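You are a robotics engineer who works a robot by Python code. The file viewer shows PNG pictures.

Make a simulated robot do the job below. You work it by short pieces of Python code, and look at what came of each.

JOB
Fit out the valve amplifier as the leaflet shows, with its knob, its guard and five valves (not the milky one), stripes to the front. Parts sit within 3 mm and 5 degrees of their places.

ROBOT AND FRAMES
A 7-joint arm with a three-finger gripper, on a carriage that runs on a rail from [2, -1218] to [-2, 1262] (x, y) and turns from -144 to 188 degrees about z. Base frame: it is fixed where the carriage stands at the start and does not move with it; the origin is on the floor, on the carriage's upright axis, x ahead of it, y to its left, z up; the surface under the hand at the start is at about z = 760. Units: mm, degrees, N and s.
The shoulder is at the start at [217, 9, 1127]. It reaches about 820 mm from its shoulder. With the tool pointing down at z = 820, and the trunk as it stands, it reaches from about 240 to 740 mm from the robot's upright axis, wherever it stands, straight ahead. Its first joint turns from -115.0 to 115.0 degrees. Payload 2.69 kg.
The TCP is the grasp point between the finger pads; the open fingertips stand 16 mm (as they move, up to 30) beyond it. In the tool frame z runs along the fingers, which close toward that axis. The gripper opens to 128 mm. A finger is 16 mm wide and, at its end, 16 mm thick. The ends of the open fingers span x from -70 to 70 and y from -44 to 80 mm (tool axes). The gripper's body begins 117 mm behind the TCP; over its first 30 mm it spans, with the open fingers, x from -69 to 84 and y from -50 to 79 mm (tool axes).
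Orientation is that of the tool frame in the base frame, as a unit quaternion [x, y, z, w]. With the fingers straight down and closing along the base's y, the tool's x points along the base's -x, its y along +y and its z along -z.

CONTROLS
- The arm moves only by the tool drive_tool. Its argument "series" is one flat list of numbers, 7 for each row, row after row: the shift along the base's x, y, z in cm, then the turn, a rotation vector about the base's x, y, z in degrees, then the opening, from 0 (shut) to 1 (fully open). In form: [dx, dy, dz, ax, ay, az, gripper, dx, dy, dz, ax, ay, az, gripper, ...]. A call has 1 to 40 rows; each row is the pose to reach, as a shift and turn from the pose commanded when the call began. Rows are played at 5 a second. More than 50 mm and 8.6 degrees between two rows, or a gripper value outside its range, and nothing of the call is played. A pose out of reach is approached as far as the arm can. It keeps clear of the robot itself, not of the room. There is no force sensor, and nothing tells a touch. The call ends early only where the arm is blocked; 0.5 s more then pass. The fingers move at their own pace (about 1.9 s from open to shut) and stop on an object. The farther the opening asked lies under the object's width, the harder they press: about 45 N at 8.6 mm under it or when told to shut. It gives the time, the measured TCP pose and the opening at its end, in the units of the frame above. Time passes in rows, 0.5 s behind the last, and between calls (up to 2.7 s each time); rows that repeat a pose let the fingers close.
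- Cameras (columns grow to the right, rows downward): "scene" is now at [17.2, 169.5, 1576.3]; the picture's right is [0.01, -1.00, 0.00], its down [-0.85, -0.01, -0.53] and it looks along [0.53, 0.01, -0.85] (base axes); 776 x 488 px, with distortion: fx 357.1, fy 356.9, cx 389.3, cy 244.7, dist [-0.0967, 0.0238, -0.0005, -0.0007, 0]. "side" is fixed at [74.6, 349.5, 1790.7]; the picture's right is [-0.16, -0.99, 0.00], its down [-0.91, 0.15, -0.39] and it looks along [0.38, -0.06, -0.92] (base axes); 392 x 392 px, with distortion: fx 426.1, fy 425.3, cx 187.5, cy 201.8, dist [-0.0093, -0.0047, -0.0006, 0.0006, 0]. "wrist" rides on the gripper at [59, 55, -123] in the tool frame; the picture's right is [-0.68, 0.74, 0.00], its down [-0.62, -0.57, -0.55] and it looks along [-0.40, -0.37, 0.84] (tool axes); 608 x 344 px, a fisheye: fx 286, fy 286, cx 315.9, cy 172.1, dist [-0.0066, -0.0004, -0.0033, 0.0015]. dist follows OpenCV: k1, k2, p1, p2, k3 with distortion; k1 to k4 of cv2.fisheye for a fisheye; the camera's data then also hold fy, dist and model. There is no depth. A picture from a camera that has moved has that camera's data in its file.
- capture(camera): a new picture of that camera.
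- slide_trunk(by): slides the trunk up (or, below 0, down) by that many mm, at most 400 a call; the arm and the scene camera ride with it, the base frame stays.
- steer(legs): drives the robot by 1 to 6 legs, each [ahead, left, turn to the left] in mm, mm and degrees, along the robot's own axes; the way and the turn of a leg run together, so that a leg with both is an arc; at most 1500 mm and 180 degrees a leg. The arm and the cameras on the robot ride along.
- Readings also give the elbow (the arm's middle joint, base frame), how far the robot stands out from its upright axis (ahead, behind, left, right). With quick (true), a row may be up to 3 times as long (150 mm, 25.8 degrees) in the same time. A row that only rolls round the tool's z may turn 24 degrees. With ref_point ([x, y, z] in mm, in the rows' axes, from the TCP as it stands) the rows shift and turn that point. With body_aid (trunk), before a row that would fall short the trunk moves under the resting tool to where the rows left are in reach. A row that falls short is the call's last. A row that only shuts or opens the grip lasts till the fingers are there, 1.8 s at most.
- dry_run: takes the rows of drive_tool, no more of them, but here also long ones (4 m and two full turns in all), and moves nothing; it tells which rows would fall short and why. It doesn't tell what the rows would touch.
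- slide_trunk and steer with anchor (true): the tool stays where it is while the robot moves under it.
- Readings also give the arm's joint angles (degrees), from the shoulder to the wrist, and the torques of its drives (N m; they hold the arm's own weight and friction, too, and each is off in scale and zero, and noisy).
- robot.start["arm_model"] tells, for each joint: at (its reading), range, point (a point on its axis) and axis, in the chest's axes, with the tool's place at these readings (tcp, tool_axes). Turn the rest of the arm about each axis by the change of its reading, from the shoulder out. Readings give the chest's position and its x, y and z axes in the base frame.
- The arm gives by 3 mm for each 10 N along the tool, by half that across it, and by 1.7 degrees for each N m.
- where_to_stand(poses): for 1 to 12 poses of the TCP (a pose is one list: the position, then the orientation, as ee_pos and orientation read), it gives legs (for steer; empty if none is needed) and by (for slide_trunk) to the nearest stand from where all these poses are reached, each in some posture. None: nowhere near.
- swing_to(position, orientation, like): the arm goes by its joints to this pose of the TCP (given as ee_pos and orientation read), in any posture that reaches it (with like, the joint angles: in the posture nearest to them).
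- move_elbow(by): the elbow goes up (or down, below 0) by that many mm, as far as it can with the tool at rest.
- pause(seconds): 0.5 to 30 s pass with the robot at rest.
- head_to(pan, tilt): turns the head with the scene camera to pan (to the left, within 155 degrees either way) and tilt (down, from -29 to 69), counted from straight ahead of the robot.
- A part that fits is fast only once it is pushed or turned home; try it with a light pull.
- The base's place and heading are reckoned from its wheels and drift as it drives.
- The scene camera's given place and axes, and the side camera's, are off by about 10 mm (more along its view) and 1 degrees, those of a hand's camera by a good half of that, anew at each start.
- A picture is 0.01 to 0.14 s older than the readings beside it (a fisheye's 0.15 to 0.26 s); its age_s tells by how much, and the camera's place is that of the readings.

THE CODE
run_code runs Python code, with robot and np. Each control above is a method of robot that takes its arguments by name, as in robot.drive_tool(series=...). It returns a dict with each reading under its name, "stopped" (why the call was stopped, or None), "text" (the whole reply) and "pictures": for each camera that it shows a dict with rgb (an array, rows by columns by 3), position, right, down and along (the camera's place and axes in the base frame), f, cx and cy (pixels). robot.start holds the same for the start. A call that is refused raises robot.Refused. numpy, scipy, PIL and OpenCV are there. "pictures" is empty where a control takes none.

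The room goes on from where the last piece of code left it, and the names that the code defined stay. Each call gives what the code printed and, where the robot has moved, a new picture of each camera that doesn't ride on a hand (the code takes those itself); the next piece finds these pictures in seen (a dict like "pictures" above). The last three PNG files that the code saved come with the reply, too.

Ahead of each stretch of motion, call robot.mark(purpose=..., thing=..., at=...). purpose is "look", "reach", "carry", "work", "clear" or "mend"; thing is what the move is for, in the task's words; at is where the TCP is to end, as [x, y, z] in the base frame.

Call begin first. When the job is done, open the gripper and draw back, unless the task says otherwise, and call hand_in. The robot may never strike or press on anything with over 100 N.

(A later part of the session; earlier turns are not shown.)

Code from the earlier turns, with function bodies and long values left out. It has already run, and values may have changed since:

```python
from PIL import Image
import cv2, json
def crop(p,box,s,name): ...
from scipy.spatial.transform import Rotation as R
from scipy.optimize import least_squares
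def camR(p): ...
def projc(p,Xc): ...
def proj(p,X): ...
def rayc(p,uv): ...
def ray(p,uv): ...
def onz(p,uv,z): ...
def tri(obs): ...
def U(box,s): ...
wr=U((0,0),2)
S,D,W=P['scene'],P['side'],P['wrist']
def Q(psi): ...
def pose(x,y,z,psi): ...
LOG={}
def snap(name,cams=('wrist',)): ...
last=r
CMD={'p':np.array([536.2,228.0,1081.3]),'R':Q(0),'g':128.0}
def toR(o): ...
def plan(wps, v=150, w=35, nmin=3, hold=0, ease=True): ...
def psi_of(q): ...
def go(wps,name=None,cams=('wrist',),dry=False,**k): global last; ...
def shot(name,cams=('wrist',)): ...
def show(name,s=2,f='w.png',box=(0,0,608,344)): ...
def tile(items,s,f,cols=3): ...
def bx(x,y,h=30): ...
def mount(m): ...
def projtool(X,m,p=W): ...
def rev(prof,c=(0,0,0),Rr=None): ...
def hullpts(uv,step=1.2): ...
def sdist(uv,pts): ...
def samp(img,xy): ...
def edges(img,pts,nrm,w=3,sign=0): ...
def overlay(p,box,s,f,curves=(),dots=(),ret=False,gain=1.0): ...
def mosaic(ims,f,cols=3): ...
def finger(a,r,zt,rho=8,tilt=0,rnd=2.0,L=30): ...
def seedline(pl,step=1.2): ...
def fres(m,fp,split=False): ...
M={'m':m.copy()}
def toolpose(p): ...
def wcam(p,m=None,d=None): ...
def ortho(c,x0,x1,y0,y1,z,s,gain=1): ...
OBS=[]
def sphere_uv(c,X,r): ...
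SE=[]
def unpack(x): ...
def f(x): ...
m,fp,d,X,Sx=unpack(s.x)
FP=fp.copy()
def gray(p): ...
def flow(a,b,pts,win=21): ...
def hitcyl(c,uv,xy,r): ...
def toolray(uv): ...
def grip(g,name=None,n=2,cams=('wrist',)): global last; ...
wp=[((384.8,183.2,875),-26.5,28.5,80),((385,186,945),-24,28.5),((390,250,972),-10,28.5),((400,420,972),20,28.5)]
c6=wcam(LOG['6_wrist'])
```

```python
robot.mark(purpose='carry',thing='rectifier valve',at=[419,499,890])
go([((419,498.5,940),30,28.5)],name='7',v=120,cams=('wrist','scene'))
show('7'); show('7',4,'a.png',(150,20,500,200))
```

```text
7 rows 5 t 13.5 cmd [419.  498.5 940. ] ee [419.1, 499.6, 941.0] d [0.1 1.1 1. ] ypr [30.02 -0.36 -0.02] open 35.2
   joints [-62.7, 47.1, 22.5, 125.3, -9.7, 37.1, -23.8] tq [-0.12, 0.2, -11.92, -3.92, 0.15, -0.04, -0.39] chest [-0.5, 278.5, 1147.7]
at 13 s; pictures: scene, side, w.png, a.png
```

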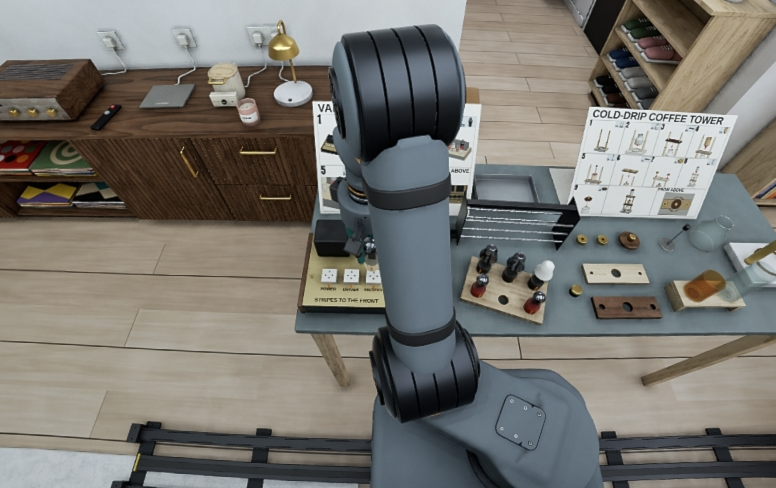

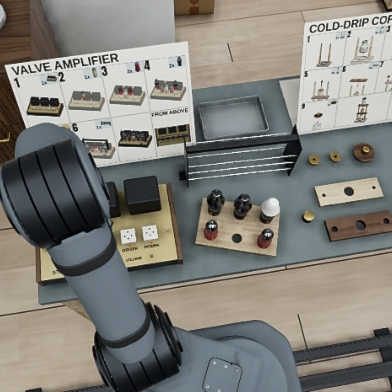

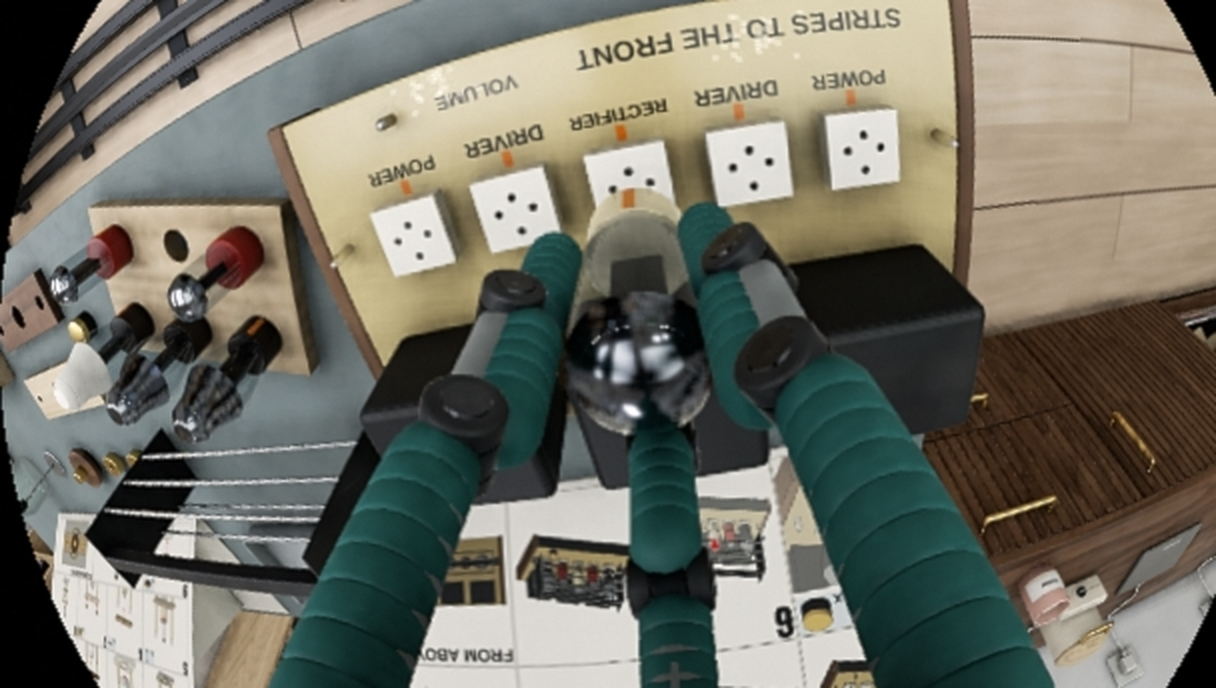

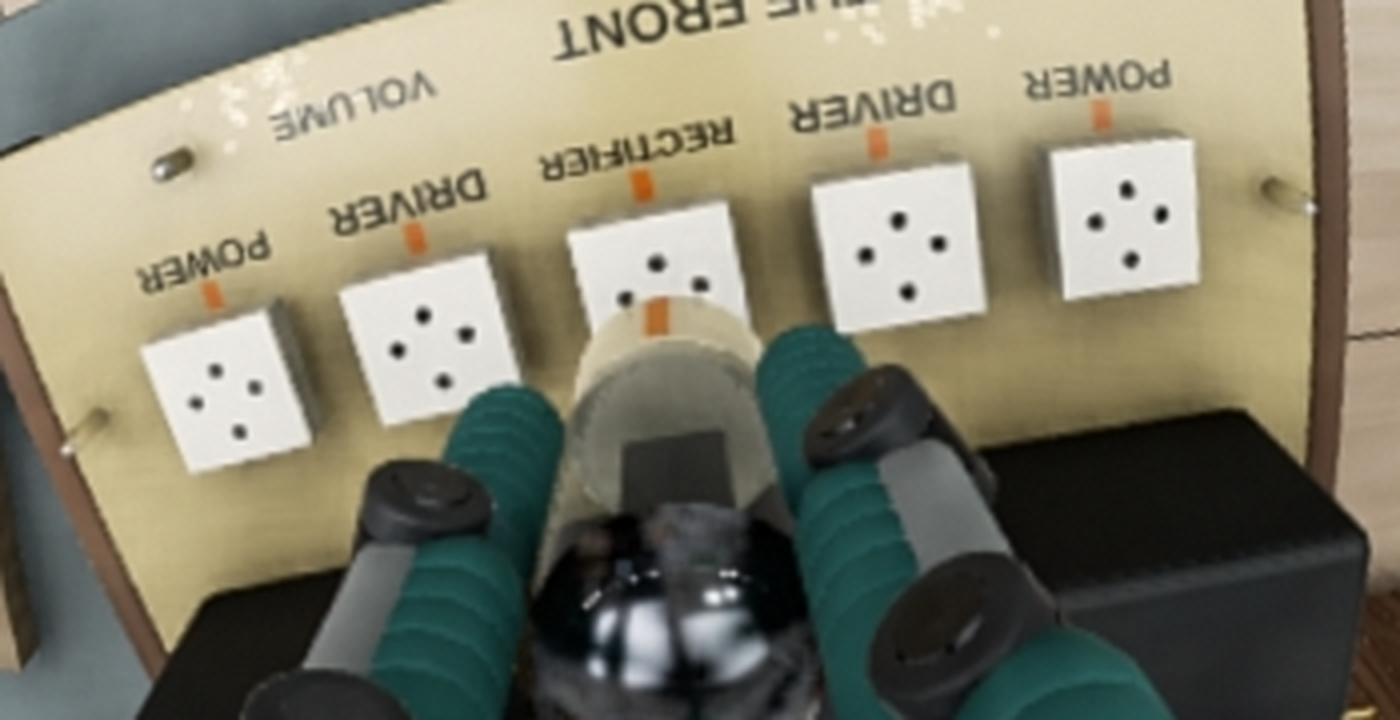

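```python
def lin(p): return (p['rgb']/255.)**2.2
def blob(img,uv,rad=3.5,dark=True,it=4):
    uv=np.array(uv,float)
    for _ in range(it):
        x0,y0=int(round(uv[0])),int(round(uv[1])); h=int(rad+2)
        if x0-h<0 or y0-h<0 or x0+h>=img.shape[1] or y0+h>=img.shape[0]: return None,0
        Y,X=np.mgrid[y0-h:y0+h+1,x0-h:x0+h+1]; P_=img[y0-h:y0+h+1,x0-h:x0+h+1]; d=np.hypot(X-uv[0],Y-uv[1])
        bg=np.median(P_[(d>rad)&(d<rad+1.5)]); w=((bg-P_) if dark else (P_-bg)); pkv=w[d<=rad].max()
        w=np.maximum(w-0.1*pkv,0)*np.clip(rad+0.5-d,0,1)
        if w.sum()<=0: return None,0
        uv=np.array([(w*X).sum(),(w*Y).sum()])/w.sum()
    return uv,pkv/max(bg,1e-6) if dark else pkv
# amp params: x,y,z,yaw,pitch,hl,hf,hb,half,markx,markz
A0=np.array([419,499,820,0,53,8.3,6.4,10.2,17.6,-24,-13.])
def ampX(A,L): return np.atleast_2d(L)@R.from_euler('z',A[3],degrees=True).as_matrix().T+A[:3]
def holeL(A,i,j): return np.array([[-A[6],0],[0,A[5]],[A[7],0],[0,-A[5]]][j]+[0])+[0,i*A[4],0]
def markL(A,i): return np.array([A[9],i*A[4],A[10]])
u7=U((150,20),4);u6=U((260,0),5)
hp={'7':{(-2,0):(215,370),(-2,1):(254,387),(-2,2):(239,432),(-2,3):(196,403),(-1,0):(423,315),(-1,1):(466,334),(-1,2):(443,381),(-1,3):(398,349),(0,0):(657,263),(0,1):(701,285),(1,0):(899,220),(1,1):(938,244),(1,2):(908,292),(1,3):(866,255),(2,0):(1127,189),(2,1):(1161,214),(2,2):(1131,259),(2,3):(1096,221)},
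'6':{(-2,3):(158,565),(-1,0):(431,429),(-1,1):(479,445),(-1,3):(402,473),(0,0):(681,344),(0,1):(728,361),(0,2):(703,420),(0,3):(651,386),(1,0):(918,271),(1,1):(960,292),(1,2):(935,346),(1,3):(891,312),(2,0):(1131,214),(2,1):(1166,236),(2,2):(1143,287),(2,3):(1106,251)}}
mk={'7':{-2:(212,296),-1:(415,238),0:(642,185),1:(878,143),2:(1102,115)},'6':{-2:(155,440),-1:(397,346),0:(644,263),1:(877,193),2:(1088,138)}}
AO={}
def orange(p): 
    a=p['rgb'].astype(float); return (a[...,0]-a[...,1])
for k,u in (('7',u7),('6',u6)):
    p=LOG[k+'_wrist']; g=lin(p).mean(2); o=[]
    for (i,j),q in hp[k].items():
        uv,c=blob(g,u(*q),3.2); o.append(('h',i,j,uv))
    for i,q in mk[k].items():
        uv,c=blob(orange(p),u(*q),5,dark=False); o.append(('m',i,0,uv))
    AO[k]=o
def ampres(A,c,obs):
    L=np.array([holeL(A,i,j) if t=='h' else markL(A,i) for t,i,j,uv in obs]); uv=np.array([o[3] for o in obs])
    w=np.array([1/0.12 if o[0]=='h' else 1/0.35 for o in obs])
    return (proj(c,ampX(A,L))-uv),w
def f(x):
    A=x[:11];r=[]
    for n,k in enumerate('67'):
        d=x[11+6*n:17+6*n]; e,w=ampres(A,wcam(LOG[k+'_wrist'],d=d),AO[k]); r+=[(e*w[:,None]).ravel(),d/np.array([.6,.6,.6,.1,.1,.1])]
    r.append([A[8]-17.6]); return np.concatenate(r)
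s=least_squares(f,np.r_[A0,np.zeros(12)],loss='soft_l1'); print(s.x); print(np.sqrt(np.diag(np.linalg.inv(s.jac.T@s.jac))))
A=s.x[:11].copy()
for n,k in enumerate('67'):
    LOG[k+'_wrist']['d']=s.x[11+6*n:17+6*n].copy(); e,w=ampres(A,wcam(LOG[k+'_wrist']),AO[k]); print(k,e.T, wcam(LOG[k+'_wrist'])['tcp'])
```

```text
[416.4  497.68 826.6    0.06  51.87   7.99   6.45   9.71  17.6  -21.4  -12.34  -0.36  -0.06  -0.3   -0.09   0.02   0.06   0.36   0.06   0.3    0.17  -0.03
  -0.04]
[1.13 0.51 3.16 0.09 0.64 0.1  0.1  0.13 1.   0.3  0.44 0.57 0.58 0.56 0.09 0.1  0.09 0.57 0.58 0.56 0.08 0.1  0.09]
6 [[-0.07 -0.12  0.11  0.02 -0.04  0.    0.06  0.11 -0.04 -0.05  0.02  0.02 -0.04 -0.02  0.1  -0.08  0.03  0.13  0.08  0.03 -0.05]
 [ 0.03  0.04  0.05 -0.14  0.04  0.07 -0.11 -0.04  0.02 -0.02 -0.02 -0.01 -0.07  0.03  0.02  0.05  0.05  0.1  -0.08 -0.07 -0.12]] [400.6  420.67 972.47]
7 [[ 0.02 -0.04 -0.03  0.05  0.04 -0.03  0.01  0.01 -0.02 -0.09 -0.04  0.03  0.01 -0.02 -0.03  0.09  0.08 -0.08  0.12  0.11  0.13  0.14  0.11]
 [-0.1  -0.11  0.01  0.06  0.02 -0.03  0.1   0.05  0.08 -0.03 -0.02  0.   -0.06 -0.06  0.02  0.05  0.02  0.   -0.04  0.05  0.09 -0.09 -0.13]] [419.09 499.21 940.34]
at 13 s; pictures: none, as the robot has not moved
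```

```python
C={k:wcam(LOG[k+'_wrist']) for k in '0123467'}
l1=[tri([(C['1'],wr(934,494)),(C['2'],wr(1068,548))]), tri([(C['2'],wr(1137,165)),(C['7'],wr(818,613)),(C['1'],wr(1133,75))][1:]), tri([(C['1'],wr(811,272)),(C['7'],wr(440,604))]),tri([(C['1'],wr(773,226)),(C['7'],wr(500,604))]),tri([(C['6'],wr(1059,493)),(C['7'],wr(785,622))]),tri([(C['1'],wr(1100,93)),(C['7'],wr(785,622))])]
for a in l1: print(a)
print(tri([(C['0'],wr(738,218)),(C['1'],wr(511,396))]),tri([(C['0'],wr(433,461)),(C['1'],wr(331,543)),(C['2'],wr(426,613)),(C['6'],wr(171,574))]),tri([(C['0'],wr(711,305)),(C['1'],wr(488,470))]),tri([(C['0'],wr(487,463)),(C['2'],wr(463,623)),(C['6'],wr(194,601))]))
print(flow(LOG['0_side'],LOG['6_side'],np.array([(196,243),(276,255),(203,199),(211,227),(267,236)],float),11))
```

```text
(array([801.93, 250.33, 982.28]), [array([ 0.5, -0.6]), array([-0.4,  0.5])])
(array([711.43, 567.31, 868.82]), [array([-0.5, -0.4]), array([0.6, 0.1])])
(array([715.07, 262.28, 818.97]), [array([5.9, 1.4]), array([-4.4, -3.5])])
(array([684.49, 292.64, 821.94]), [array([31. , -0.7]), array([-26.9, -12.4])])
(array([479.55, 525.17, 999.32]), [array([-4.7, -9. ]), array([ 3.6, 12.1])])
(array([714.52, 538.91, 863.06]), [array([5. , 0.6]), array([-4.5, -3.6])])
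(array([657.38, -46.38, 761.57]), [array([0. , 0.1]), array([-0., -0.])]) (array([ 659.73, -472.44,  758.77]), [array([-0.1,  0.2]), array([ 0.9, -0. ]), array([ 0. , -0.4]), array([-0.8,  0.1])]) (array([ 684.03, -102.69,  808.78]), [array([0.4, 0.5]), array([-0.3, -0.4])]) (array([ 683.52, -387.69,  795.87]), [array([-0.1, -0.1]), array([0.6, 0.4]), array([-0.3, -0.4])])
[[ 0.07 -0.02]
 [ 0.19  0.04]
 [-0.02 -0.13]
 [ 0.03 -0.04]
 [-0.   -0.06]]
at 13 s; pictures: none, as the robot has not moved
```

```python
def planeimg(c,O,ex,ey,w,h,res):
    U_,V_=np.meshgrid(np.arange(w)*res,np.arange(h)*res); X=O+U_.reshape(-1,1)*ex+V_.reshape(-1,1)*ey
    uv=proj(c,X).astype(np.float32); g=cv2.cvtColor(c['rgb'],cv2.COLOR_RGB2GRAY).astype(np.float32)
    a=c['rgb'].astype(int); bad=((a[...,1]-a[...,0]>22)&(a[...,0]<80)).astype(np.uint8)
    bad=cv2.dilate(cv2.morphologyEx(bad,cv2.MORPH_OPEN,np.ones((3,3),np.uint8)),np.ones((7,7),np.uint8))
    yy,xx=np.mgrid[:g.shape[0],:g.shape[1]]; bad|=(np.hypot(xx-c['cx'],yy-c['cy'])>300).astype(np.uint8)
    mx,my=uv[:,0].reshape(h,w),uv[:,1].reshape(h,w)
    I=cv2.remap(g,mx,my,cv2.INTER_CUBIC); ok=cv2.remap(1-bad,mx,my,cv2.INTER_NEAREST)>0
    J=np.stack([np.stack(np.gradient(mx),-1),np.stack(np.gradient(my),-1)],-2); sv=np.linalg.svd(J,compute_uv=False)[...,1]
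    return I,ok,sv
sl=np.radians(57); e_up=np.array([np.cos(sl),0,np.sin(sl)])
PL={'tab':(np.array([310,-260,772.]),np.array([0,1.,0]),np.array([1.,0,0]),560,300),
    'l1':(np.array([655,225,760.]),np.array([0,1.,0]),e_up,430,300),
    'l2':(np.array([658,-475,760.]),np.array([0,1.,0]),e_up,430,300)}
def tracks(views,PL,hw=11,sr=8,maxc=60,thr=0.9):
    T=[]
    for pn,(O,ex,ey,w,h) in PL.items():
        Is={k:planeimg(wcam(LOG[k+'_wrist']),O,ex,ey,w,h,1.0) for k in views}
        Bs={k:cv2.GaussianBlur(v[0],(0,0),1.2) for k,v in Is.items()}
        used=np.zeros((h,w),np.uint8)
        for k in sorted(views,key=lambda k:-(Is[k][1]*Is[k][2]).sum()):
            I,ok,sv=Is[k]; mask=cv2.erode((ok&(sv>0.35)).astype(np.uint8),np.ones((2*hw+1,2*hw+1),np.uint8),borderValue=0)*(1-used)
            if mask.sum()<10: continue
            cs=cv2.goodFeaturesToTrack(Bs[k],maxc,0.03,12,mask=mask,blockSize=11)
            if cs is None: continue
            for x,y in cs.reshape(-1,2).astype(int):
                if min(x,y)<hw+sr or x>=w-hw-sr or y>=h-hw-sr: continue
                t=Bs[k][y-hw:y+hw+1,x-hw:x+hw+1]; tr={k:(x,y)}
                for k2 in views:
                    if k2==k: continue
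                    I2,ok2,sv2=Is[k2]
                    if not ok2[y-hw:y+hw+1,x-hw:x+hw+1].all() or sv2[y,x]<0.33: continue
                    r_=cv2.matchTemplate(Bs[k2][y-hw-sr:y+hw+sr+1,x-hw-sr:x+hw+sr+1],t,cv2.TM_CCOEFF_NORMED); j,i=np.unravel_index(r_.argmax(),r_.shape)
                    if r_[j,i]<thr or min(i,j)==0 or max(i,j)==2*sr: continue
                    q=r_[j-1:j+2,i-1:i+2]; g=np.array([q[1,2]-q[1,0],q[2,1]-q[0,1]])/2
                    H=np.array([[q[1,2]+q[1,0]-2*q[1,1],(q[2,2]+q[0,0]-q[0,2]-q[2,0])/4],[0,q[2,1]+q[0,1]-2*q[1,1]]]);H[1,0]=H[0,1]
                    if np.linalg.eigvalsh(-H)[0]<0.008: continue
                    dd=-np.linalg.solve(H,g); tr[k2]=(x+i-sr+dd[0],y+j-sr+dd[1])
                if len(tr)>1:
                    cv2.circle(used,(int(x),int(y)),10,1,-1)
                    T.append((pn,O+x*ex+y*ey,{kk:proj(wcam(LOG[kk+'_wrist']),O+a*ex+b*ey)[0] for kk,(a,b) in tr.items()}))
    return T
views=list('0123467')
T=tracks(views,PL); print(len(T),{k:sum(k in t[2] for t in T) for k in views})
mosaic([overlay(LOG[k+'_wrist'],(0,0,608,344),1.2,None,dots=[np.array([t[2][k] for t in T if k in t[2]])],ret=True) for k in views],'a.png',2)
```

```text
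127 {'0': 29, '1': 71, '2': 81, '3': 44, '4': 17, '6': 34, '7': 20}
at 13 s; pictures: a.png
```

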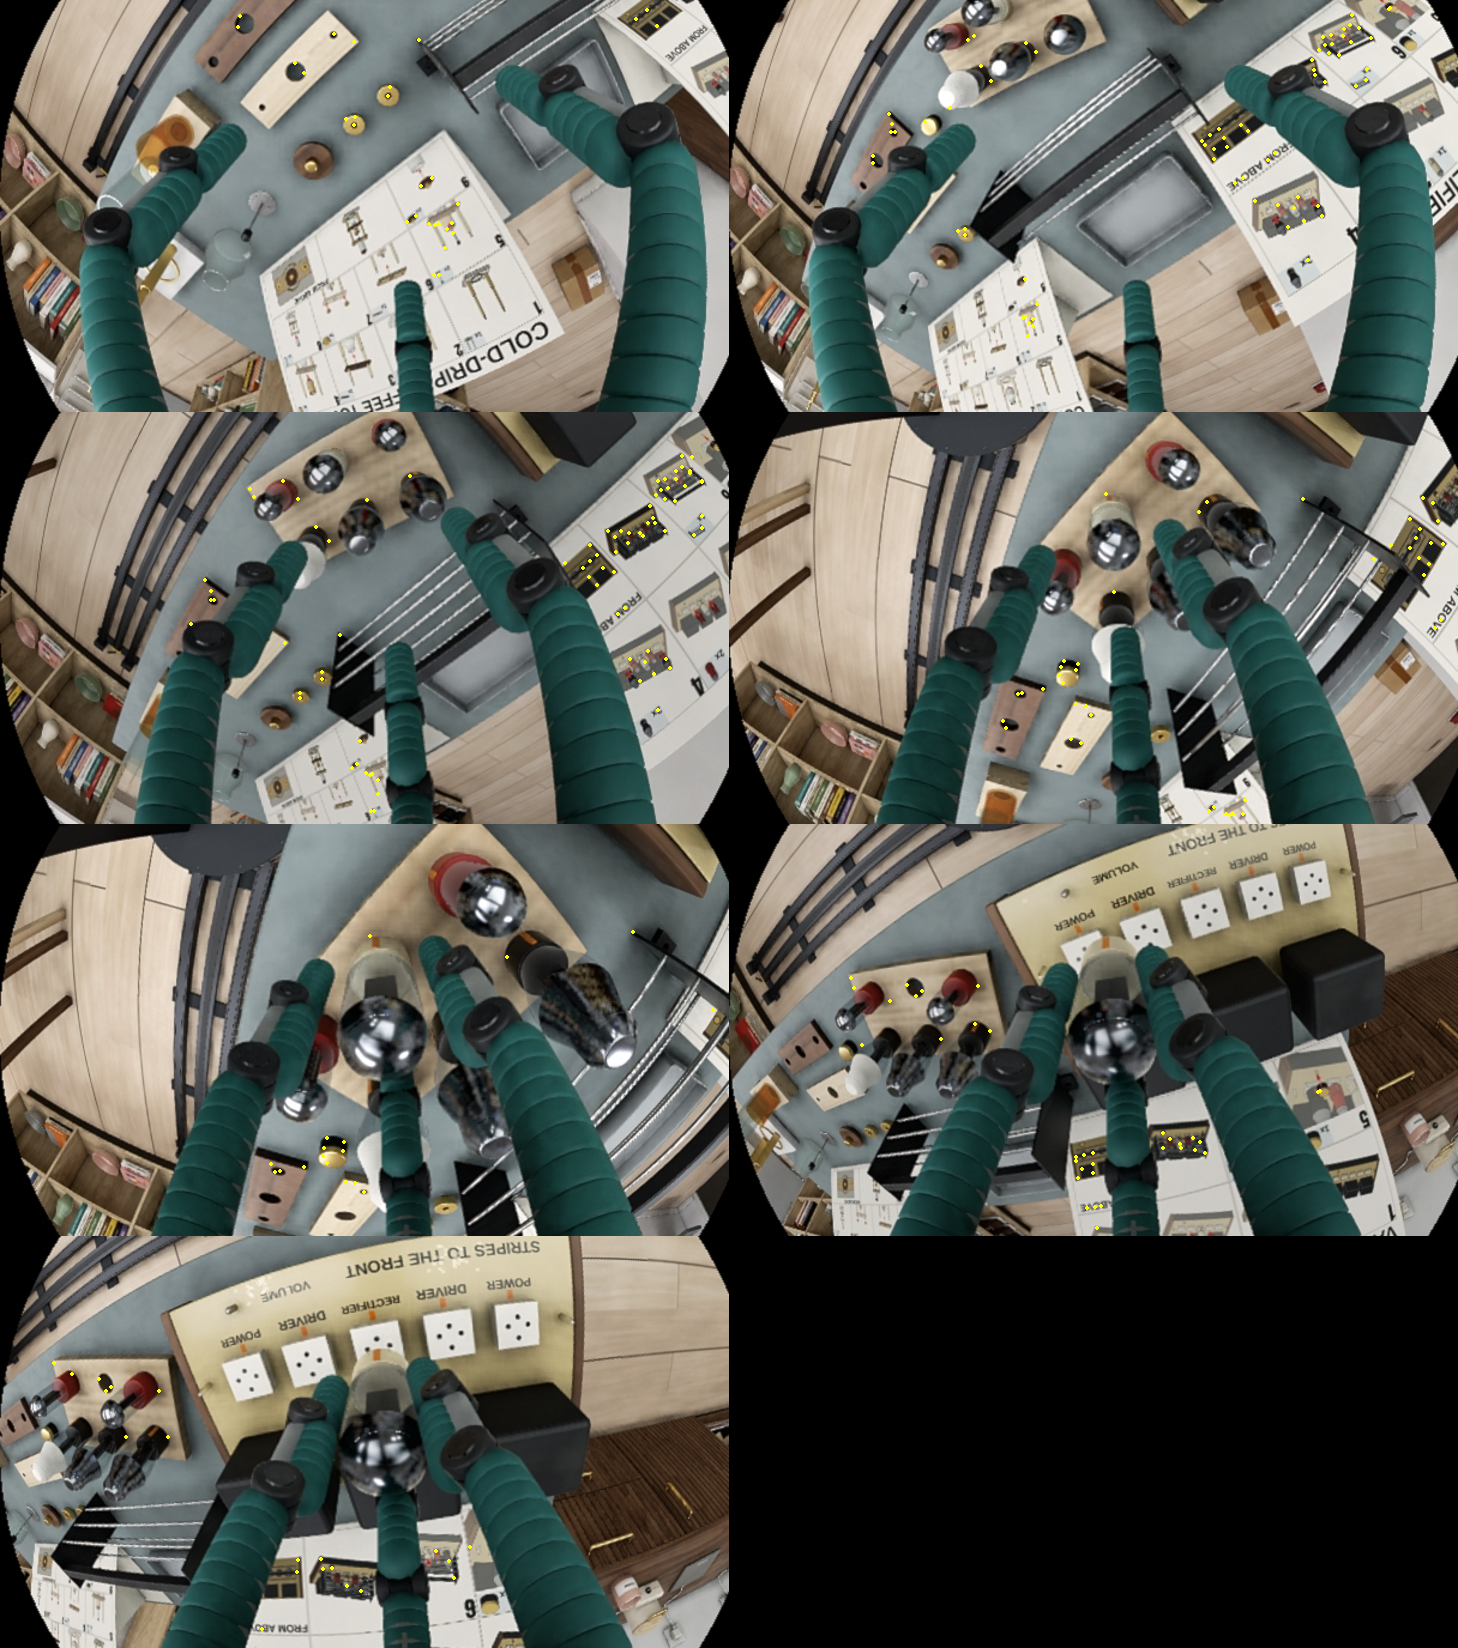

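```python
import time
# extra dark-blob observations
for k,ns in (('4',['hA','hD','hE','n1']),('6',['hD','hE','hC']),('7',['hD'])):
    c=wcam(LOG[k+'_wrist']); g=gray(c).astype(float)
    for n in ns:
        q=proj(c,X[n])[0]; uv,ct=blob(g,q,7 if (k=='4' and n in('hD',)) else 5 if k=='4' and n!='n1' else 3.3)
        print(k,n,q,uv,ct)
        if uv is not None and np.linalg.norm(uv-q)<2.5: OBS.append((k,n,uv))
RK=np.array([414.5,169,774,-19.0,58,101.])
def rackc(RK): return np.array([[-1,-1,0],[-1,1,0],[1,1,0],[1,-1,0]])*np.r_[RK[4:6],0]@R.from_euler('z',RK[3],degrees=True).as_matrix().T+RK[:3]
def rackedges(k,RK,w=2.5):
    c=wcam(LOG[k+'_wrist']); cs=rackc(RK); out=[]; img=c['rgb'].astype(float)
    for i in range(4):
        a,b=cs[i],cs[(i+1)%4]; t=np.linspace(.03,.97,50)[:,None]; Xs=a+(b-a)*t
        nw=np.cross(b-a,[0,0,1]); nw/=np.linalg.norm(nw); nw*=np.sign(nw@(a-RK[:3]))
        if nw@(c['position']-a)>0: continue   # side face visible: skip
        uv=proj(c,Xs); tt=np.gradient(uv,axis=0); tt/=np.linalg.norm(tt,axis=1)[:,None]; n=np.c_[tt[:,1],-tt[:,0]]; n*=np.sign(((proj(c,Xs+nw)-uv)*n).sum(1))[:,None]
        e,st=edges(img,uv,n,w); I=samp(img,e-2.5*n);O=samp(img,e+2.5*n)
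        ok=(I[:,0]-I[:,2]>25)&(I[:,0]>110)&(I[:,1]>90)&(abs(O[:,0]-O[:,2])<18)&(O[:,0]>60)&(O[:,0]<170)&(uv[:,1]>4)&(uv[:,1]<340)&(uv[:,0]>4)
        if ok.sum()>2: out.append((k,i,e[ok]))
    return out
RE=sum([rackedges(k,RK,4) for k in '123467'],[])
mosaic([overlay(LOG[k+'_wrist'],b,2.2,None,[proj(wcam(LOG[k+'_wrist']),np.vstack([np.linspace(rackc(RK)[i],rackc(RK)[(i+1)%4],20) for i in range(4)]))],dots=[e for kk,i,e in RE if kk==k],ret=True) for k,b in zip('123467',[(120,0,360,200),(180,0,420,200),(230,0,470,200),(250,0,500,250),(50,60,290,260),(0,50,240,250)])],'a.png',3)
```

```text
4 hA [302.4  308.78] [302.88 306.62] 0.8407079646017699
4 hD [230.77 290.68] [231.67 289.47] 1.0
4 hE [218.71 331.01] [219.53 329.47] 0.9926470588235294
4 n1 [371.16 322.73] [371.22 320.61] 0.7283236994219653
6 hD [ 70.61 179.47] [ 71.8  179.64] 0.990990990990991
6 hE [ 47.15 198.51] [ 48.63 197.97] 0.9819004524886877
6 hC [ 72.55 230.1 ] [ 72.28 230.91] 0.5691489361702128
7 hD [ 18.81 150.07] [ 19.22 150.79] 0.9922480620155039
at 13 s; pictures: a.png
```

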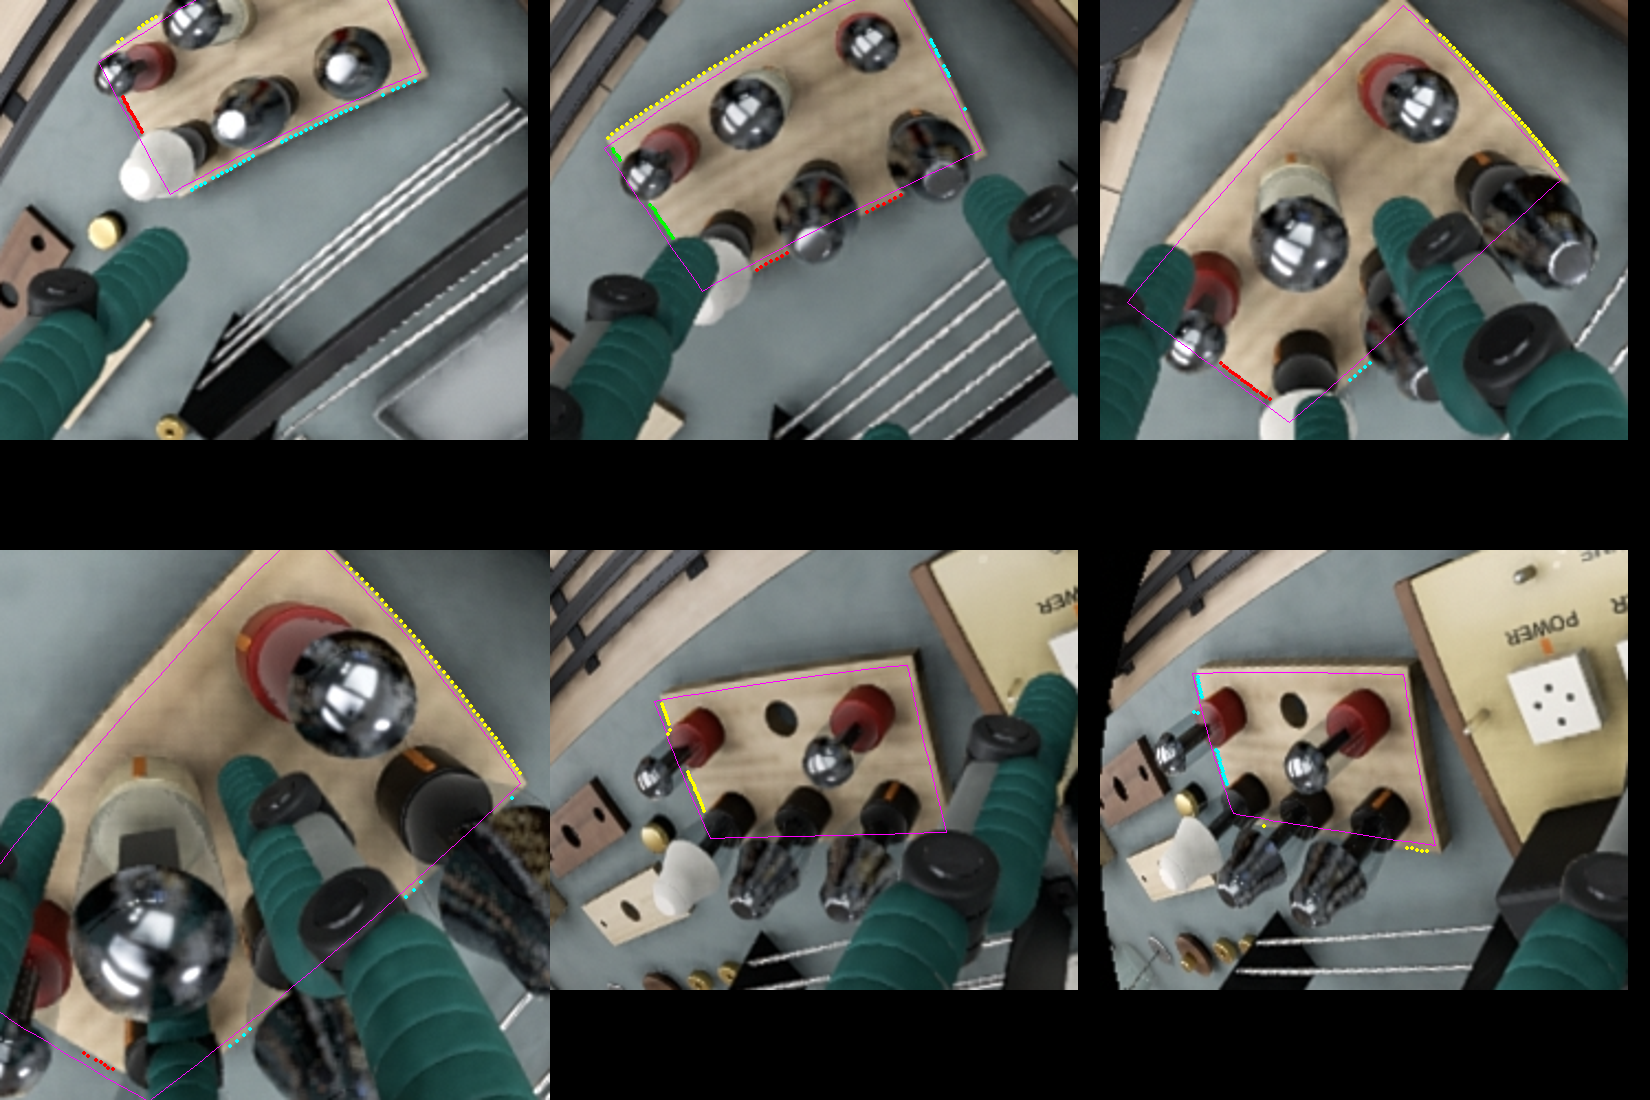

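```python
def circ(c0,r): return rev([(r,0)],c0)
HE=[]
for k in '67':
    c=wcam(LOG[k+'_wrist']); g=gray(c).astype(float); q=proj(c,(384.3,183.4,774))[0]; uv,_=blob(g,q,10); 
    pts,n=hullpts(proj(c,circ((384.3,183.4,774),12))+uv-q); e,st=edges(c['rgb'].astype(float),pts,n,2,sign=1); HE.append((k,e))
SE=[t for t in SE if not (t[0]=='3' and t[1]=='dr2')]
for k,n in (('4','re'),('4','dr1'),('6','dr1'),('7','dr1'),('6','dr2')):
    c=wcam(LOG[k+'_wrist']); pts,nr=hullpts(sphere_uv(c,Sx[n][:3],Sx[n][3]),2.0); e,st=edges(c['rgb'].astype(float),pts,nr,2.5,sign=1); SE.append((k,n,e[st>25]))
TL=[t for t in T if t[0]!='tab']
names=sorted({n for k,n,uv in OBS})
class Pk:
    def __init__(s,**k): s.k={a:np.atleast_1d(np.array(b,float)) for a,b in k.items()}
    def x(s): return np.concatenate(list(s.k.values()))
    def un(s,x):
        o={};i=0
        for a,b in s.k.items(): o[a]=x[i:i+len(b)]; i+=len(b)
        return o
def plane(pn,pp):
    O,ex,ey=PL[pn][:3]; n=np.cross(ex,ey); n=n+pp[1]/100*ex+pp[2]/100*ey; n/=np.linalg.norm(n); return n,n@(O+ex*200+ey*120)+pp[0]
TP={}
for pn,X0,o in TL:
    ks=list(o)
    for k2 in ks[1:]: TP.setdefault((pn,ks[0],k2),[]).append(np.r_[o[ks[0]],o[k2]])
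TP={k:(rayc(W,np.array(v)[:,:2]),np.array(v)[:,2:]) for k,v in TP.items()}
fcache={}
def big(v,parts=False):
    m=v['m'];fp=v['fp']; cs={k:wcam(LOG[k+'_wrist'],m,v['d'+k]) for k in views}; r={}
    key=(m.tobytes(),fp.tobytes())
    if key not in fcache:
        if len(fcache)>200: fcache.clear()
        fcache[key]=fres(m,fp)
    r['fing']=fcache[key]/0.7
    r['pri']=np.r_[m[:3]/5,m[3:]/0.6,(fp[0]-16)/0.5,(fp[2]-29.8)/0.5,(fp[6:9]-8)/0.4,v['A'][8]-17.6]
    r['d']=np.concatenate([v['d'+k]/(np.array([.6,.6,.6,.12,.12,.12]) if k!='0' else np.array([4,4,1,.15,.15,.3])) for k in views])
    r['pt']=np.concatenate([(proj(cs[k],v['X'+n])[0]-uv)/(0.25 if n[0] in 'hn' else 0.5) for k,n,uv in OBS])
    r['sph']=np.concatenate([sdist(sphere_uv(cs[k],v['S'+n][:3],v['S'+n][3]),e)/1.5 for k,n,e in SE])
    o=[]
    for k in AO:
        e,w=ampres(v['A'],cs[k],AO[k]); o.append((e*w[:,None]).ravel())
    r['amp']=np.concatenate(o); o=[]
    for (pn,k1,k2),(rc,uv2) in TP.items():
        n,d0=plane(pn,v[pn]); c=cs[k1]; dv=rc@camR(c); Xw=c['position']+dv*((d0-n@c['position'])/(dv@n))[:,None]; o.append(((proj(cs[k2],Xw)-uv2)/0.3).ravel())
    r['leaf']=np.concatenate(o); o=[]; cr=rackc(v['RK'])
    for k,i,e in RE:
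        n=np.cross(cr[i]-cs[k]['position'],cr[(i+1)%4]-cs[k]['position']); n/=np.linalg.norm(n); o.append(ray(cs[k],e)@n*286/0.7)
    r['rack']=np.concatenate(o)
    r['hole']=np.concatenate([sdist(proj(cs[k],circ((*v['H'][:2],v['RK'][2]),v['H'][2])),e)/0.7 for k,e in HE])
    return r if parts else np.concatenate(list(r.values()))
pk_=Pk(m=M['m'],fp=FP,A=A,RK=RK,H=[384.3,183.4,12],l1=np.zeros(3),l2=np.zeros(3),**{'d'+k:LOG[k+'_wrist'].get('d',np.zeros(6)) for k in views},**{'X'+n:X[n] for n in names},**{'S'+n:Sx[n] for n in Sx})
t0=time.time(); x0=pk_.x()
def solve(fun,x0,nfev=15,loss='soft_l1',h=1e-3):
    def jac(x):
        f0=fun(x); return np.stack([(fun(x+h*e)-f0)/h for e in np.eye(len(x))],1)
    s=least_squares(fun,x0,jac=jac,loss=loss,max_nfev=nfev,x_scale='jac'); return s,np.sqrt(np.diag(np.linalg.pinv(s.jac.T@s.jac)))
s,sd=solve(lambda x:big(pk_.un(x)),x0,12); print(time.time()-t0,s.cost)
V=pk_.un(s.x); SD=pk_.un(sd)
for k in V: print(k,V[k],'+-',SD[k])
print({k:(len(a),round(float(np.sqrt(np.mean(a**2))),2),round(float(np.median(abs(a))),2)) for k,a in big(V,True).items()})
```

```text
37.62449026107788 266.5240448773968
m [-3.02 -5.81  3.16  0.13 -0.37  0.82] +- [0.39 0.32 0.99 0.09 0.11 0.04]
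fp [16.02 28.35 29.72 -1.14 -1.58 -1.58  7.96  8.16  8.03  7.88  2.08] +- [0.37 0.4  0.37 0.47 0.35 0.41 0.31 0.21 0.17 0.04 0.69]
A [416.28 497.66 825.67   0.07  52.01   8.02   6.48   9.72  17.6  -21.51 -12.33] +- [0.61 0.48 1.58 0.07 0.24 0.05 0.06 0.08 1.   0.18 0.42]
RK [416.02 171.92 773.04 -18.67  62.97 100.36] +- [0.57 0.75 1.56 0.11 0.23 0.37]
H [384.78 182.82  12.5 ] +- [0.57 0.85 0.15]
l1 [-13.35  -0.06   4.26] +- [1.58 0.28 0.53]
l2 [-9.19  1.48  3.94] +- [2.97 1.38 0.91]
d0 [-3.48 -3.83  4.33  1.08 -0.28  0.56] +- [1.93 1.91 0.89 0.24 0.34 0.13]
d1 [ 0.51 -1.84 -0.24  0.03 -0.1  -0.11] +- [0.6  0.57 0.44 0.08 0.1  0.07]
d2 [ 1.05 -0.76  0.05  0.01 -0.24 -0.  ] +- [0.51 0.56 0.42 0.08 0.11 0.07]
d3 [ 0.36  0.88 -0.55  0.16 -0.    0.3 ] +- [0.4  0.51 0.49 0.09 0.09 0.07]
d4 [-0.09  0.23  1.57 -0.18 -0.13  0.01] +- [0.43 0.49 0.65 0.11 0.16 0.07]
d6 [-0.47  0.24 -0.13 -0.31  0.14  0.02] +- [0.45 0.44 0.37 0.09 0.11 0.06]
d7 [ 0.36  0.04 -0.1   0.16  0.13 -0.03] +- [0.47 0.49 0.41 0.1  0.12 0.07]
XgL [549.46 279.51 757.73] +- [1.26 0.71 2.64]
XgR [536.35   8.95 762.83] +- [1.14 1.59 2.27]
XhA [463.42 -63.47 771.83] +- [0.83 1.79 1.87]
XhC [ 463.59 -198.41  775.52] +- [0.94 2.31 2.48]
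XhD [369.33 -66.85 769.46] +- [0.67 1.71 1.78]
XhE [ 369.04 -200.67  772.25] +- [0.82 2.34 1.89]
Xn1 [567.6  -66.35 775.79] +- [1.09 1.69 2.04]
Xn2 [ 567.98 -125.86  777.07] +- [1.05 1.89 1.94]
XrBL [508.29 246.76 774.71] +- [1.23 0.76 2.99]
Sre [385.24 183.22 852.77  17.29] +- [0.46 0.75 1.53 0.11]
Sdr2 [364.16 121.04 837.08  13.58] +- [0.56 1.04 1.81 0.18]
Sdr1 [405.98 246.07 834.87  14.07] +- [0.49 0.57 1.5  0.11]
{'fing': (571, 0.7, 0.23), 'pri': (12, 0.62, 0.3), 'd': (42, 1.79, 0.89), 'pt': (68, 1.02, 0.39), 'sph': (679, 0.49, 0.2), 'amp': (88, 0.48, 0.31), 'leaf': (218, 1.25, 0.33), 'rack': (320, 0.59, 0.12), 'hole': (75, 0.15, 0.11)}
at 13 s; pictures: none, as the robot has not moved
```

```python
PL['l1']=(PL['l1'][0],)+PL['l1'][1:]
def replane(pn):
    n,d0=plane(pn,V[pn]); O,ex,ey,w,h=PL[pn]; O=O+n*(d0-n@O); ex=ex-n*(n@ex); ex/=np.linalg.norm(ex); ey=np.cross(n,ex); PL[pn]=(O,ex,ey,w,h); V[pn]=np.zeros(3)
replane('l1');replane('l2')
for k in views:
    if k!='0': LOG[k+'_wrist']['d']=V['d'+k].copy()
V['d0']=np.zeros(6); LOG['0_wrist']['d']=np.zeros(6)
T=tracks(views,{k:PL[k] for k in ('l1','l2')},sr=6,maxc=80,thr=0.88); print(len(T),{k:sum(k in t[2] for t in T) for k in views})
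TP={}
for pn,X0,o in T:
    ks=list(o)
    for k2 in ks[1:]: TP.setdefault((pn,ks[0],k2),[]).append(np.r_[o[ks[0]],o[k2]])
TP={k:(rayc(W,np.array(v)[:,:2]),np.array(v)[:,2:]) for k,v in TP.items()}
print({k:len(v[0]) for k,v in TP.items()})
pk_=Pk(**V); s,sd=solve(lambda x:big(pk_.un(x)),pk_.x(),14,loss='cauchy'); print(s.cost)
V=pk_.un(s.x); SD=pk_.un(sd)
for k in V: print(k,V[k],'+-',SD[k])
rr=big(V,True)
print({k:(len(a),round(float(np.sqrt(np.mean(a**2))),2),round(float(np.median(abs(a))),2)) for k,a in rr.items()})
print([(k,n,rr['pt'][2*i:2*i+2]) for i,(k,n,uv) in enumerate(OBS) if abs(rr['pt'][2*i:2*i+2]).max()>1.5])
```

```text
113 {'0': 45, '1': 82, '2': 69, '3': 24, '4': 1, '6': 24, '7': 36}
{('l1', '1', '7'): 13, ('l1', '1', '2'): 29, ('l1', '1', '0'): 16, ('l1', '1', '6'): 15, ('l1', '1', '3'): 5, ('l1', '1', '4'): 1, ('l1', '2', '3'): 10, ('l1', '2', '7'): 19, ('l1', '2', '6'): 7, ('l1', '2', '1'): 7, ('l1', '2', '0'): 2, ('l1', '6', '0'): 1, ('l1', '6', '1'): 1, ('l1', '6', '2'): 1, ('l1', '6', '7'): 1, ('l1', '7', '1'): 2, ('l1', '7', '2'): 1, ('l1', '0', '1'): 1, ('l1', '0', '3'): 1, ('l2', '0', '2'): 8, ('l2', '0', '3'): 6, ('l2', '0', '1'): 12, ('l2', '1', '0'): 2, ('l2', '2', '0'): 3, ('l2', '2', '1'): 1, ('l2', '2', '3'): 1, ('l2', '3', '0'): 1, ('l2', '3', '1'): 1}
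170.82815907360123
m [-3.03 -5.83  3.14  0.14 -0.37  0.82] +- [0.45 0.38 1.11 0.11 0.14 0.04]
fp [16.03 28.32 29.74 -1.68 -1.55 -1.48  7.92  8.16  8.04  7.87  2.04] +- [0.38 0.41 0.38 0.48 0.37 0.42 0.34 0.22 0.18 0.05 0.77]
A [416.27 497.63 825.53   0.09  52.03   8.03   6.47   9.73  17.6  -21.52 -12.32] +- [0.78 0.52 1.75 0.08 0.26 0.05 0.07 0.08 1.   0.19 0.45]
RK [416.01 172.19 773.34 -18.68  63.01 100.29] +- [0.67 0.96 1.78 0.12 0.26 0.41]
H [384.79 182.95  12.5 ] +- [0.68 1.03 0.15]
l1 [-0.63 -0.12  0.91] +- [1.85 0.24 0.35]
l2 [ 0.56 -0.98  1.37] +- [2.63 0.99 0.64]
d0 [ 0.46  0.18  0.93 -0.06 -0.01 -0.05] +- [1.   1.67 0.82 0.12 0.13 0.1 ]
d1 [ 0.5  -2.   -0.36  0.08 -0.1  -0.1 ] +- [0.86 0.75 0.54 0.1  0.12 0.08]
d2 [ 0.93 -0.78  0.11  0.04 -0.24 -0.01] +- [0.71 0.77 0.47 0.09 0.13 0.07]
d3 [ 0.29  0.79 -0.45  0.26  0.03  0.28] +- [0.53 0.71 0.58 0.11 0.11 0.08]
d4 [-0.18  0.26  1.52 -0.12 -0.47 -0.05] +- [0.53 0.67 0.81 0.14 0.24 0.09]
d6 [-0.63  0.23 -0.15 -0.33  0.08  0.03] +- [0.78 0.47 0.4  0.11 0.14 0.07]
d7 [ 0.54  0.09 -0.15  0.13  0.21  0.  ] +- [0.8  0.52 0.45 0.12 0.15 0.07]
XgL [549.39 279.68 757.77] +- [1.38 0.83 2.83]
XgR [537.89   6.98 759.57] +- [1.29 1.87 2.58]
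XhA [464.24 -63.79 785.8 ] +- [ 1.12  7.39 72.3 ]
XhC [ 464.46 -200.07  775.05] +- [1.11 2.45 2.52]
XhD [369.33 -66.44 769.44] +- [0.76 2.01 2.06]
XhE [ 369.11 -201.45  771.25] +- [0.9  2.37 2.  ]
Xn1 [568.97 -68.29 773.73] +- [1.29 2.02 2.26]
Xn2 [ 568.43 -127.12  775.59] +- [1.33 2.41 2.4 ]
XrBL [508.25 246.92 774.55] +- [1.58 0.97 3.83]
Sre [385.13 183.22 852.64  17.31] +- [0.56 0.98 1.77 0.12]
Sdr2 [364.06 121.02 836.97  13.64] +- [0.66 1.3  2.1  0.2 ]
Sdr1 [405.97 246.1  835.07  14.07] +- [0.61 0.75 1.71 0.12]
{'fing': (571, 0.74, 0.2), 'pri': (12, 0.62, 0.32), 'd': (42, 1.33, 0.67), 'pt': (68, 5.75, 0.3), 'sph': (679, 0.49, 0.18), 'amp': (88, 0.48, 0.31), 'leaf': (336, 0.92, 0.16), 'rack': (320, 0.58, 0.1), 'hole': (75, 0.17, 0.11)}
[('0', 'hA', array([-3.03, -0.29])), ('0', 'n2', array([ 0.31, -3.13])), ('3', 'hA', array([ 0.11, 27.07])), ('3', 'hC', array([1.34, 5.33])), ('4', 'hA', array([ 0.28, 38.  ])), ('6', 'hC', array([ 3.66, -0.58]))]
at 13 s; pictures: none, as the robot has not moved
```

```python
M['m']=V['m'].copy(); A=V['A'].copy(); RK=V['RK'].copy(); FP=V['fp'].copy()
for k in views: LOG[k+'_wrist']['d']=V['d'+k].copy()
def tcam(p):
    Rm,tm=mount(M['m']); q={k:p[k] for k in ('f','fy','cx','cy','dist','model','rgb')}; q.update(position=tm,right=Rm[0],down=Rm[1],along=Rm[2]); return q
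b=(285,85,352,152)
c4=wcam(LOG['4_wrist']); print(c4['tcp'],psi_of(R.from_matrix(c4['Rt'])))
def enh(p,b,s,k=2.2):
    a=p['rgb'][b[1]:b[3],b[0]:b[2]].astype(float); mu=a.mean((0,1)); a=np.clip((a-mu)*k+128,0,255).astype(np.uint8)
    return Image.fromarray(a).resize((a.shape[1]*s,a.shape[0]*s),Image.BICUBIC)
mosaic([enh(LOG[k+'_wrist'],b,10,1.7) for k in '4567'],'a.png',2)
```

```text
[385.17 184.02 842.6 ] [-26.59  -0.64   0.13]
at 13 s; pictures: a.png
```

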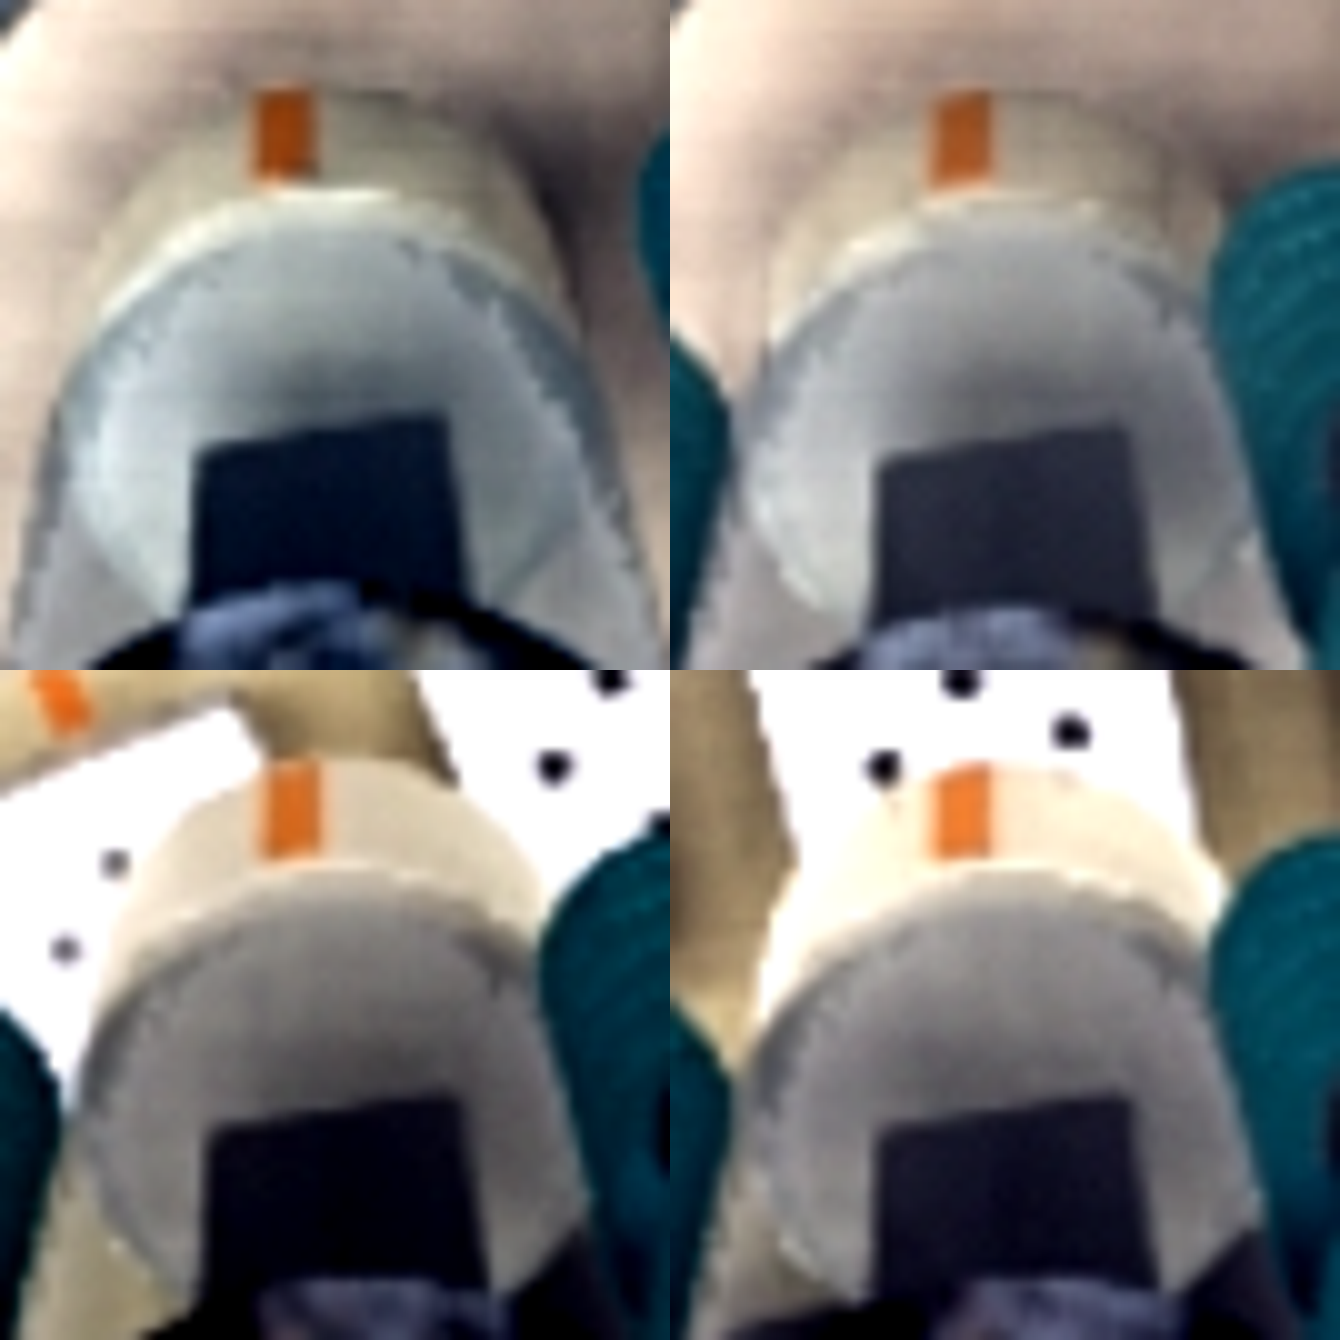

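```python
ub=U(b,10)
def seededge(k,pl,off,w=1.2,img=None):
    pts,n=seedline([ub(x-off[0],y-off[1]) for x,y in pl],1.0); e,st=edges(LOG[k+'_wrist']['rgb'].astype(float) if img is None else img,pts,n,w); return e
E_={}
E_['6b']=np.vstack([seededge('6',[(108,960),(128,885),(165,825),(215,788),(250,772)],(0,670)),seededge('6',[(335,760),(390,763),(440,783)],(0,670)),seededge('6',[(470,800),(510,840),(535,880)],(0,670))])
E_['7b']=np.vstack([seededge('7',[(812,850),(850,810)],(670,670)),seededge('7',[(1000,762),(1050,762),(1110,785),(1170,830)],(670,670)),seededge('7',[(760,1000),(775,930),(795,885)],(670,670))])
E_['6t']=np.vstack([seededge('6',[(95,1180),(125,1245),(185,1295)],(0,670)),seededge('6',[(500,1290),(545,1260),(580,1225)],(0,670))])
E_['7t']=np.vstack([seededge('7',[(765,1190),(795,1245),(855,1295)],(670,670)),seededge('7',[(1170,1290),(1215,1260),(1250,1225)],(670,670))])
E_['4b']=np.vstack([seededge('4',[(345,90),(400,97),(460,130),(515,195),(545,250)],(0,0))])
E_['4t']=np.vstack([seededge('4',[(80,500),(110,565),(170,620)],(0,0)),seededge('4',[(490,600),(540,560),(575,505)],(0,0))])
def stripe(p,uv,h=9):
    g=orange(p); x0,y0=int(round(uv[0])),int(round(uv[1])); Y,X_=np.mgrid[y0-h:y0+h+1,x0-h:x0+h+1]; P_=g[y0-h:y0+h+1,x0-h:x0+h+1]
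    bg=np.median(P_); pkv=np.percentile(P_,97); w=np.clip((P_-bg)/(pkv-bg),0,1); w=np.clip((w-0.2)/0.6,0,1); return np.array([(w*X_).sum(),(w*Y).sum()])/w.sum()
ST={k:stripe(LOG[k+'_wrist'],(313.5,98.5)) for k in '467'}; print(ST)
AN={'4':(ub(197,453),ub(443,412)),'7':(ub(881-670,1130-670),ub(1131-670,1093-670))}
# dome edges
DE={}
for k in '467':
    c=tcam(LOG[k+'_wrist']); pts,nr=hullpts(sphere_uv(c,np.array([0,0,-10.]),17.3),1.5); e,st=edges(c['rgb'].astype(float),pts,nr,3.0); DE[k]=e[st>25]
mosaic([overlay(LOG[k+'_wrist'],(270,85,370,225),5,None,dots=[E_[k+'b'],E_[k+'t'],DE[k],ST[k]],ret=True) for k in '467'],'a.png')
```

```text
{'4': array([312.71,  98.05]), '6': array([313.78,  98.73]), '7': array([313.71,  98.91])}
at 13 s; pictures: a.png
```

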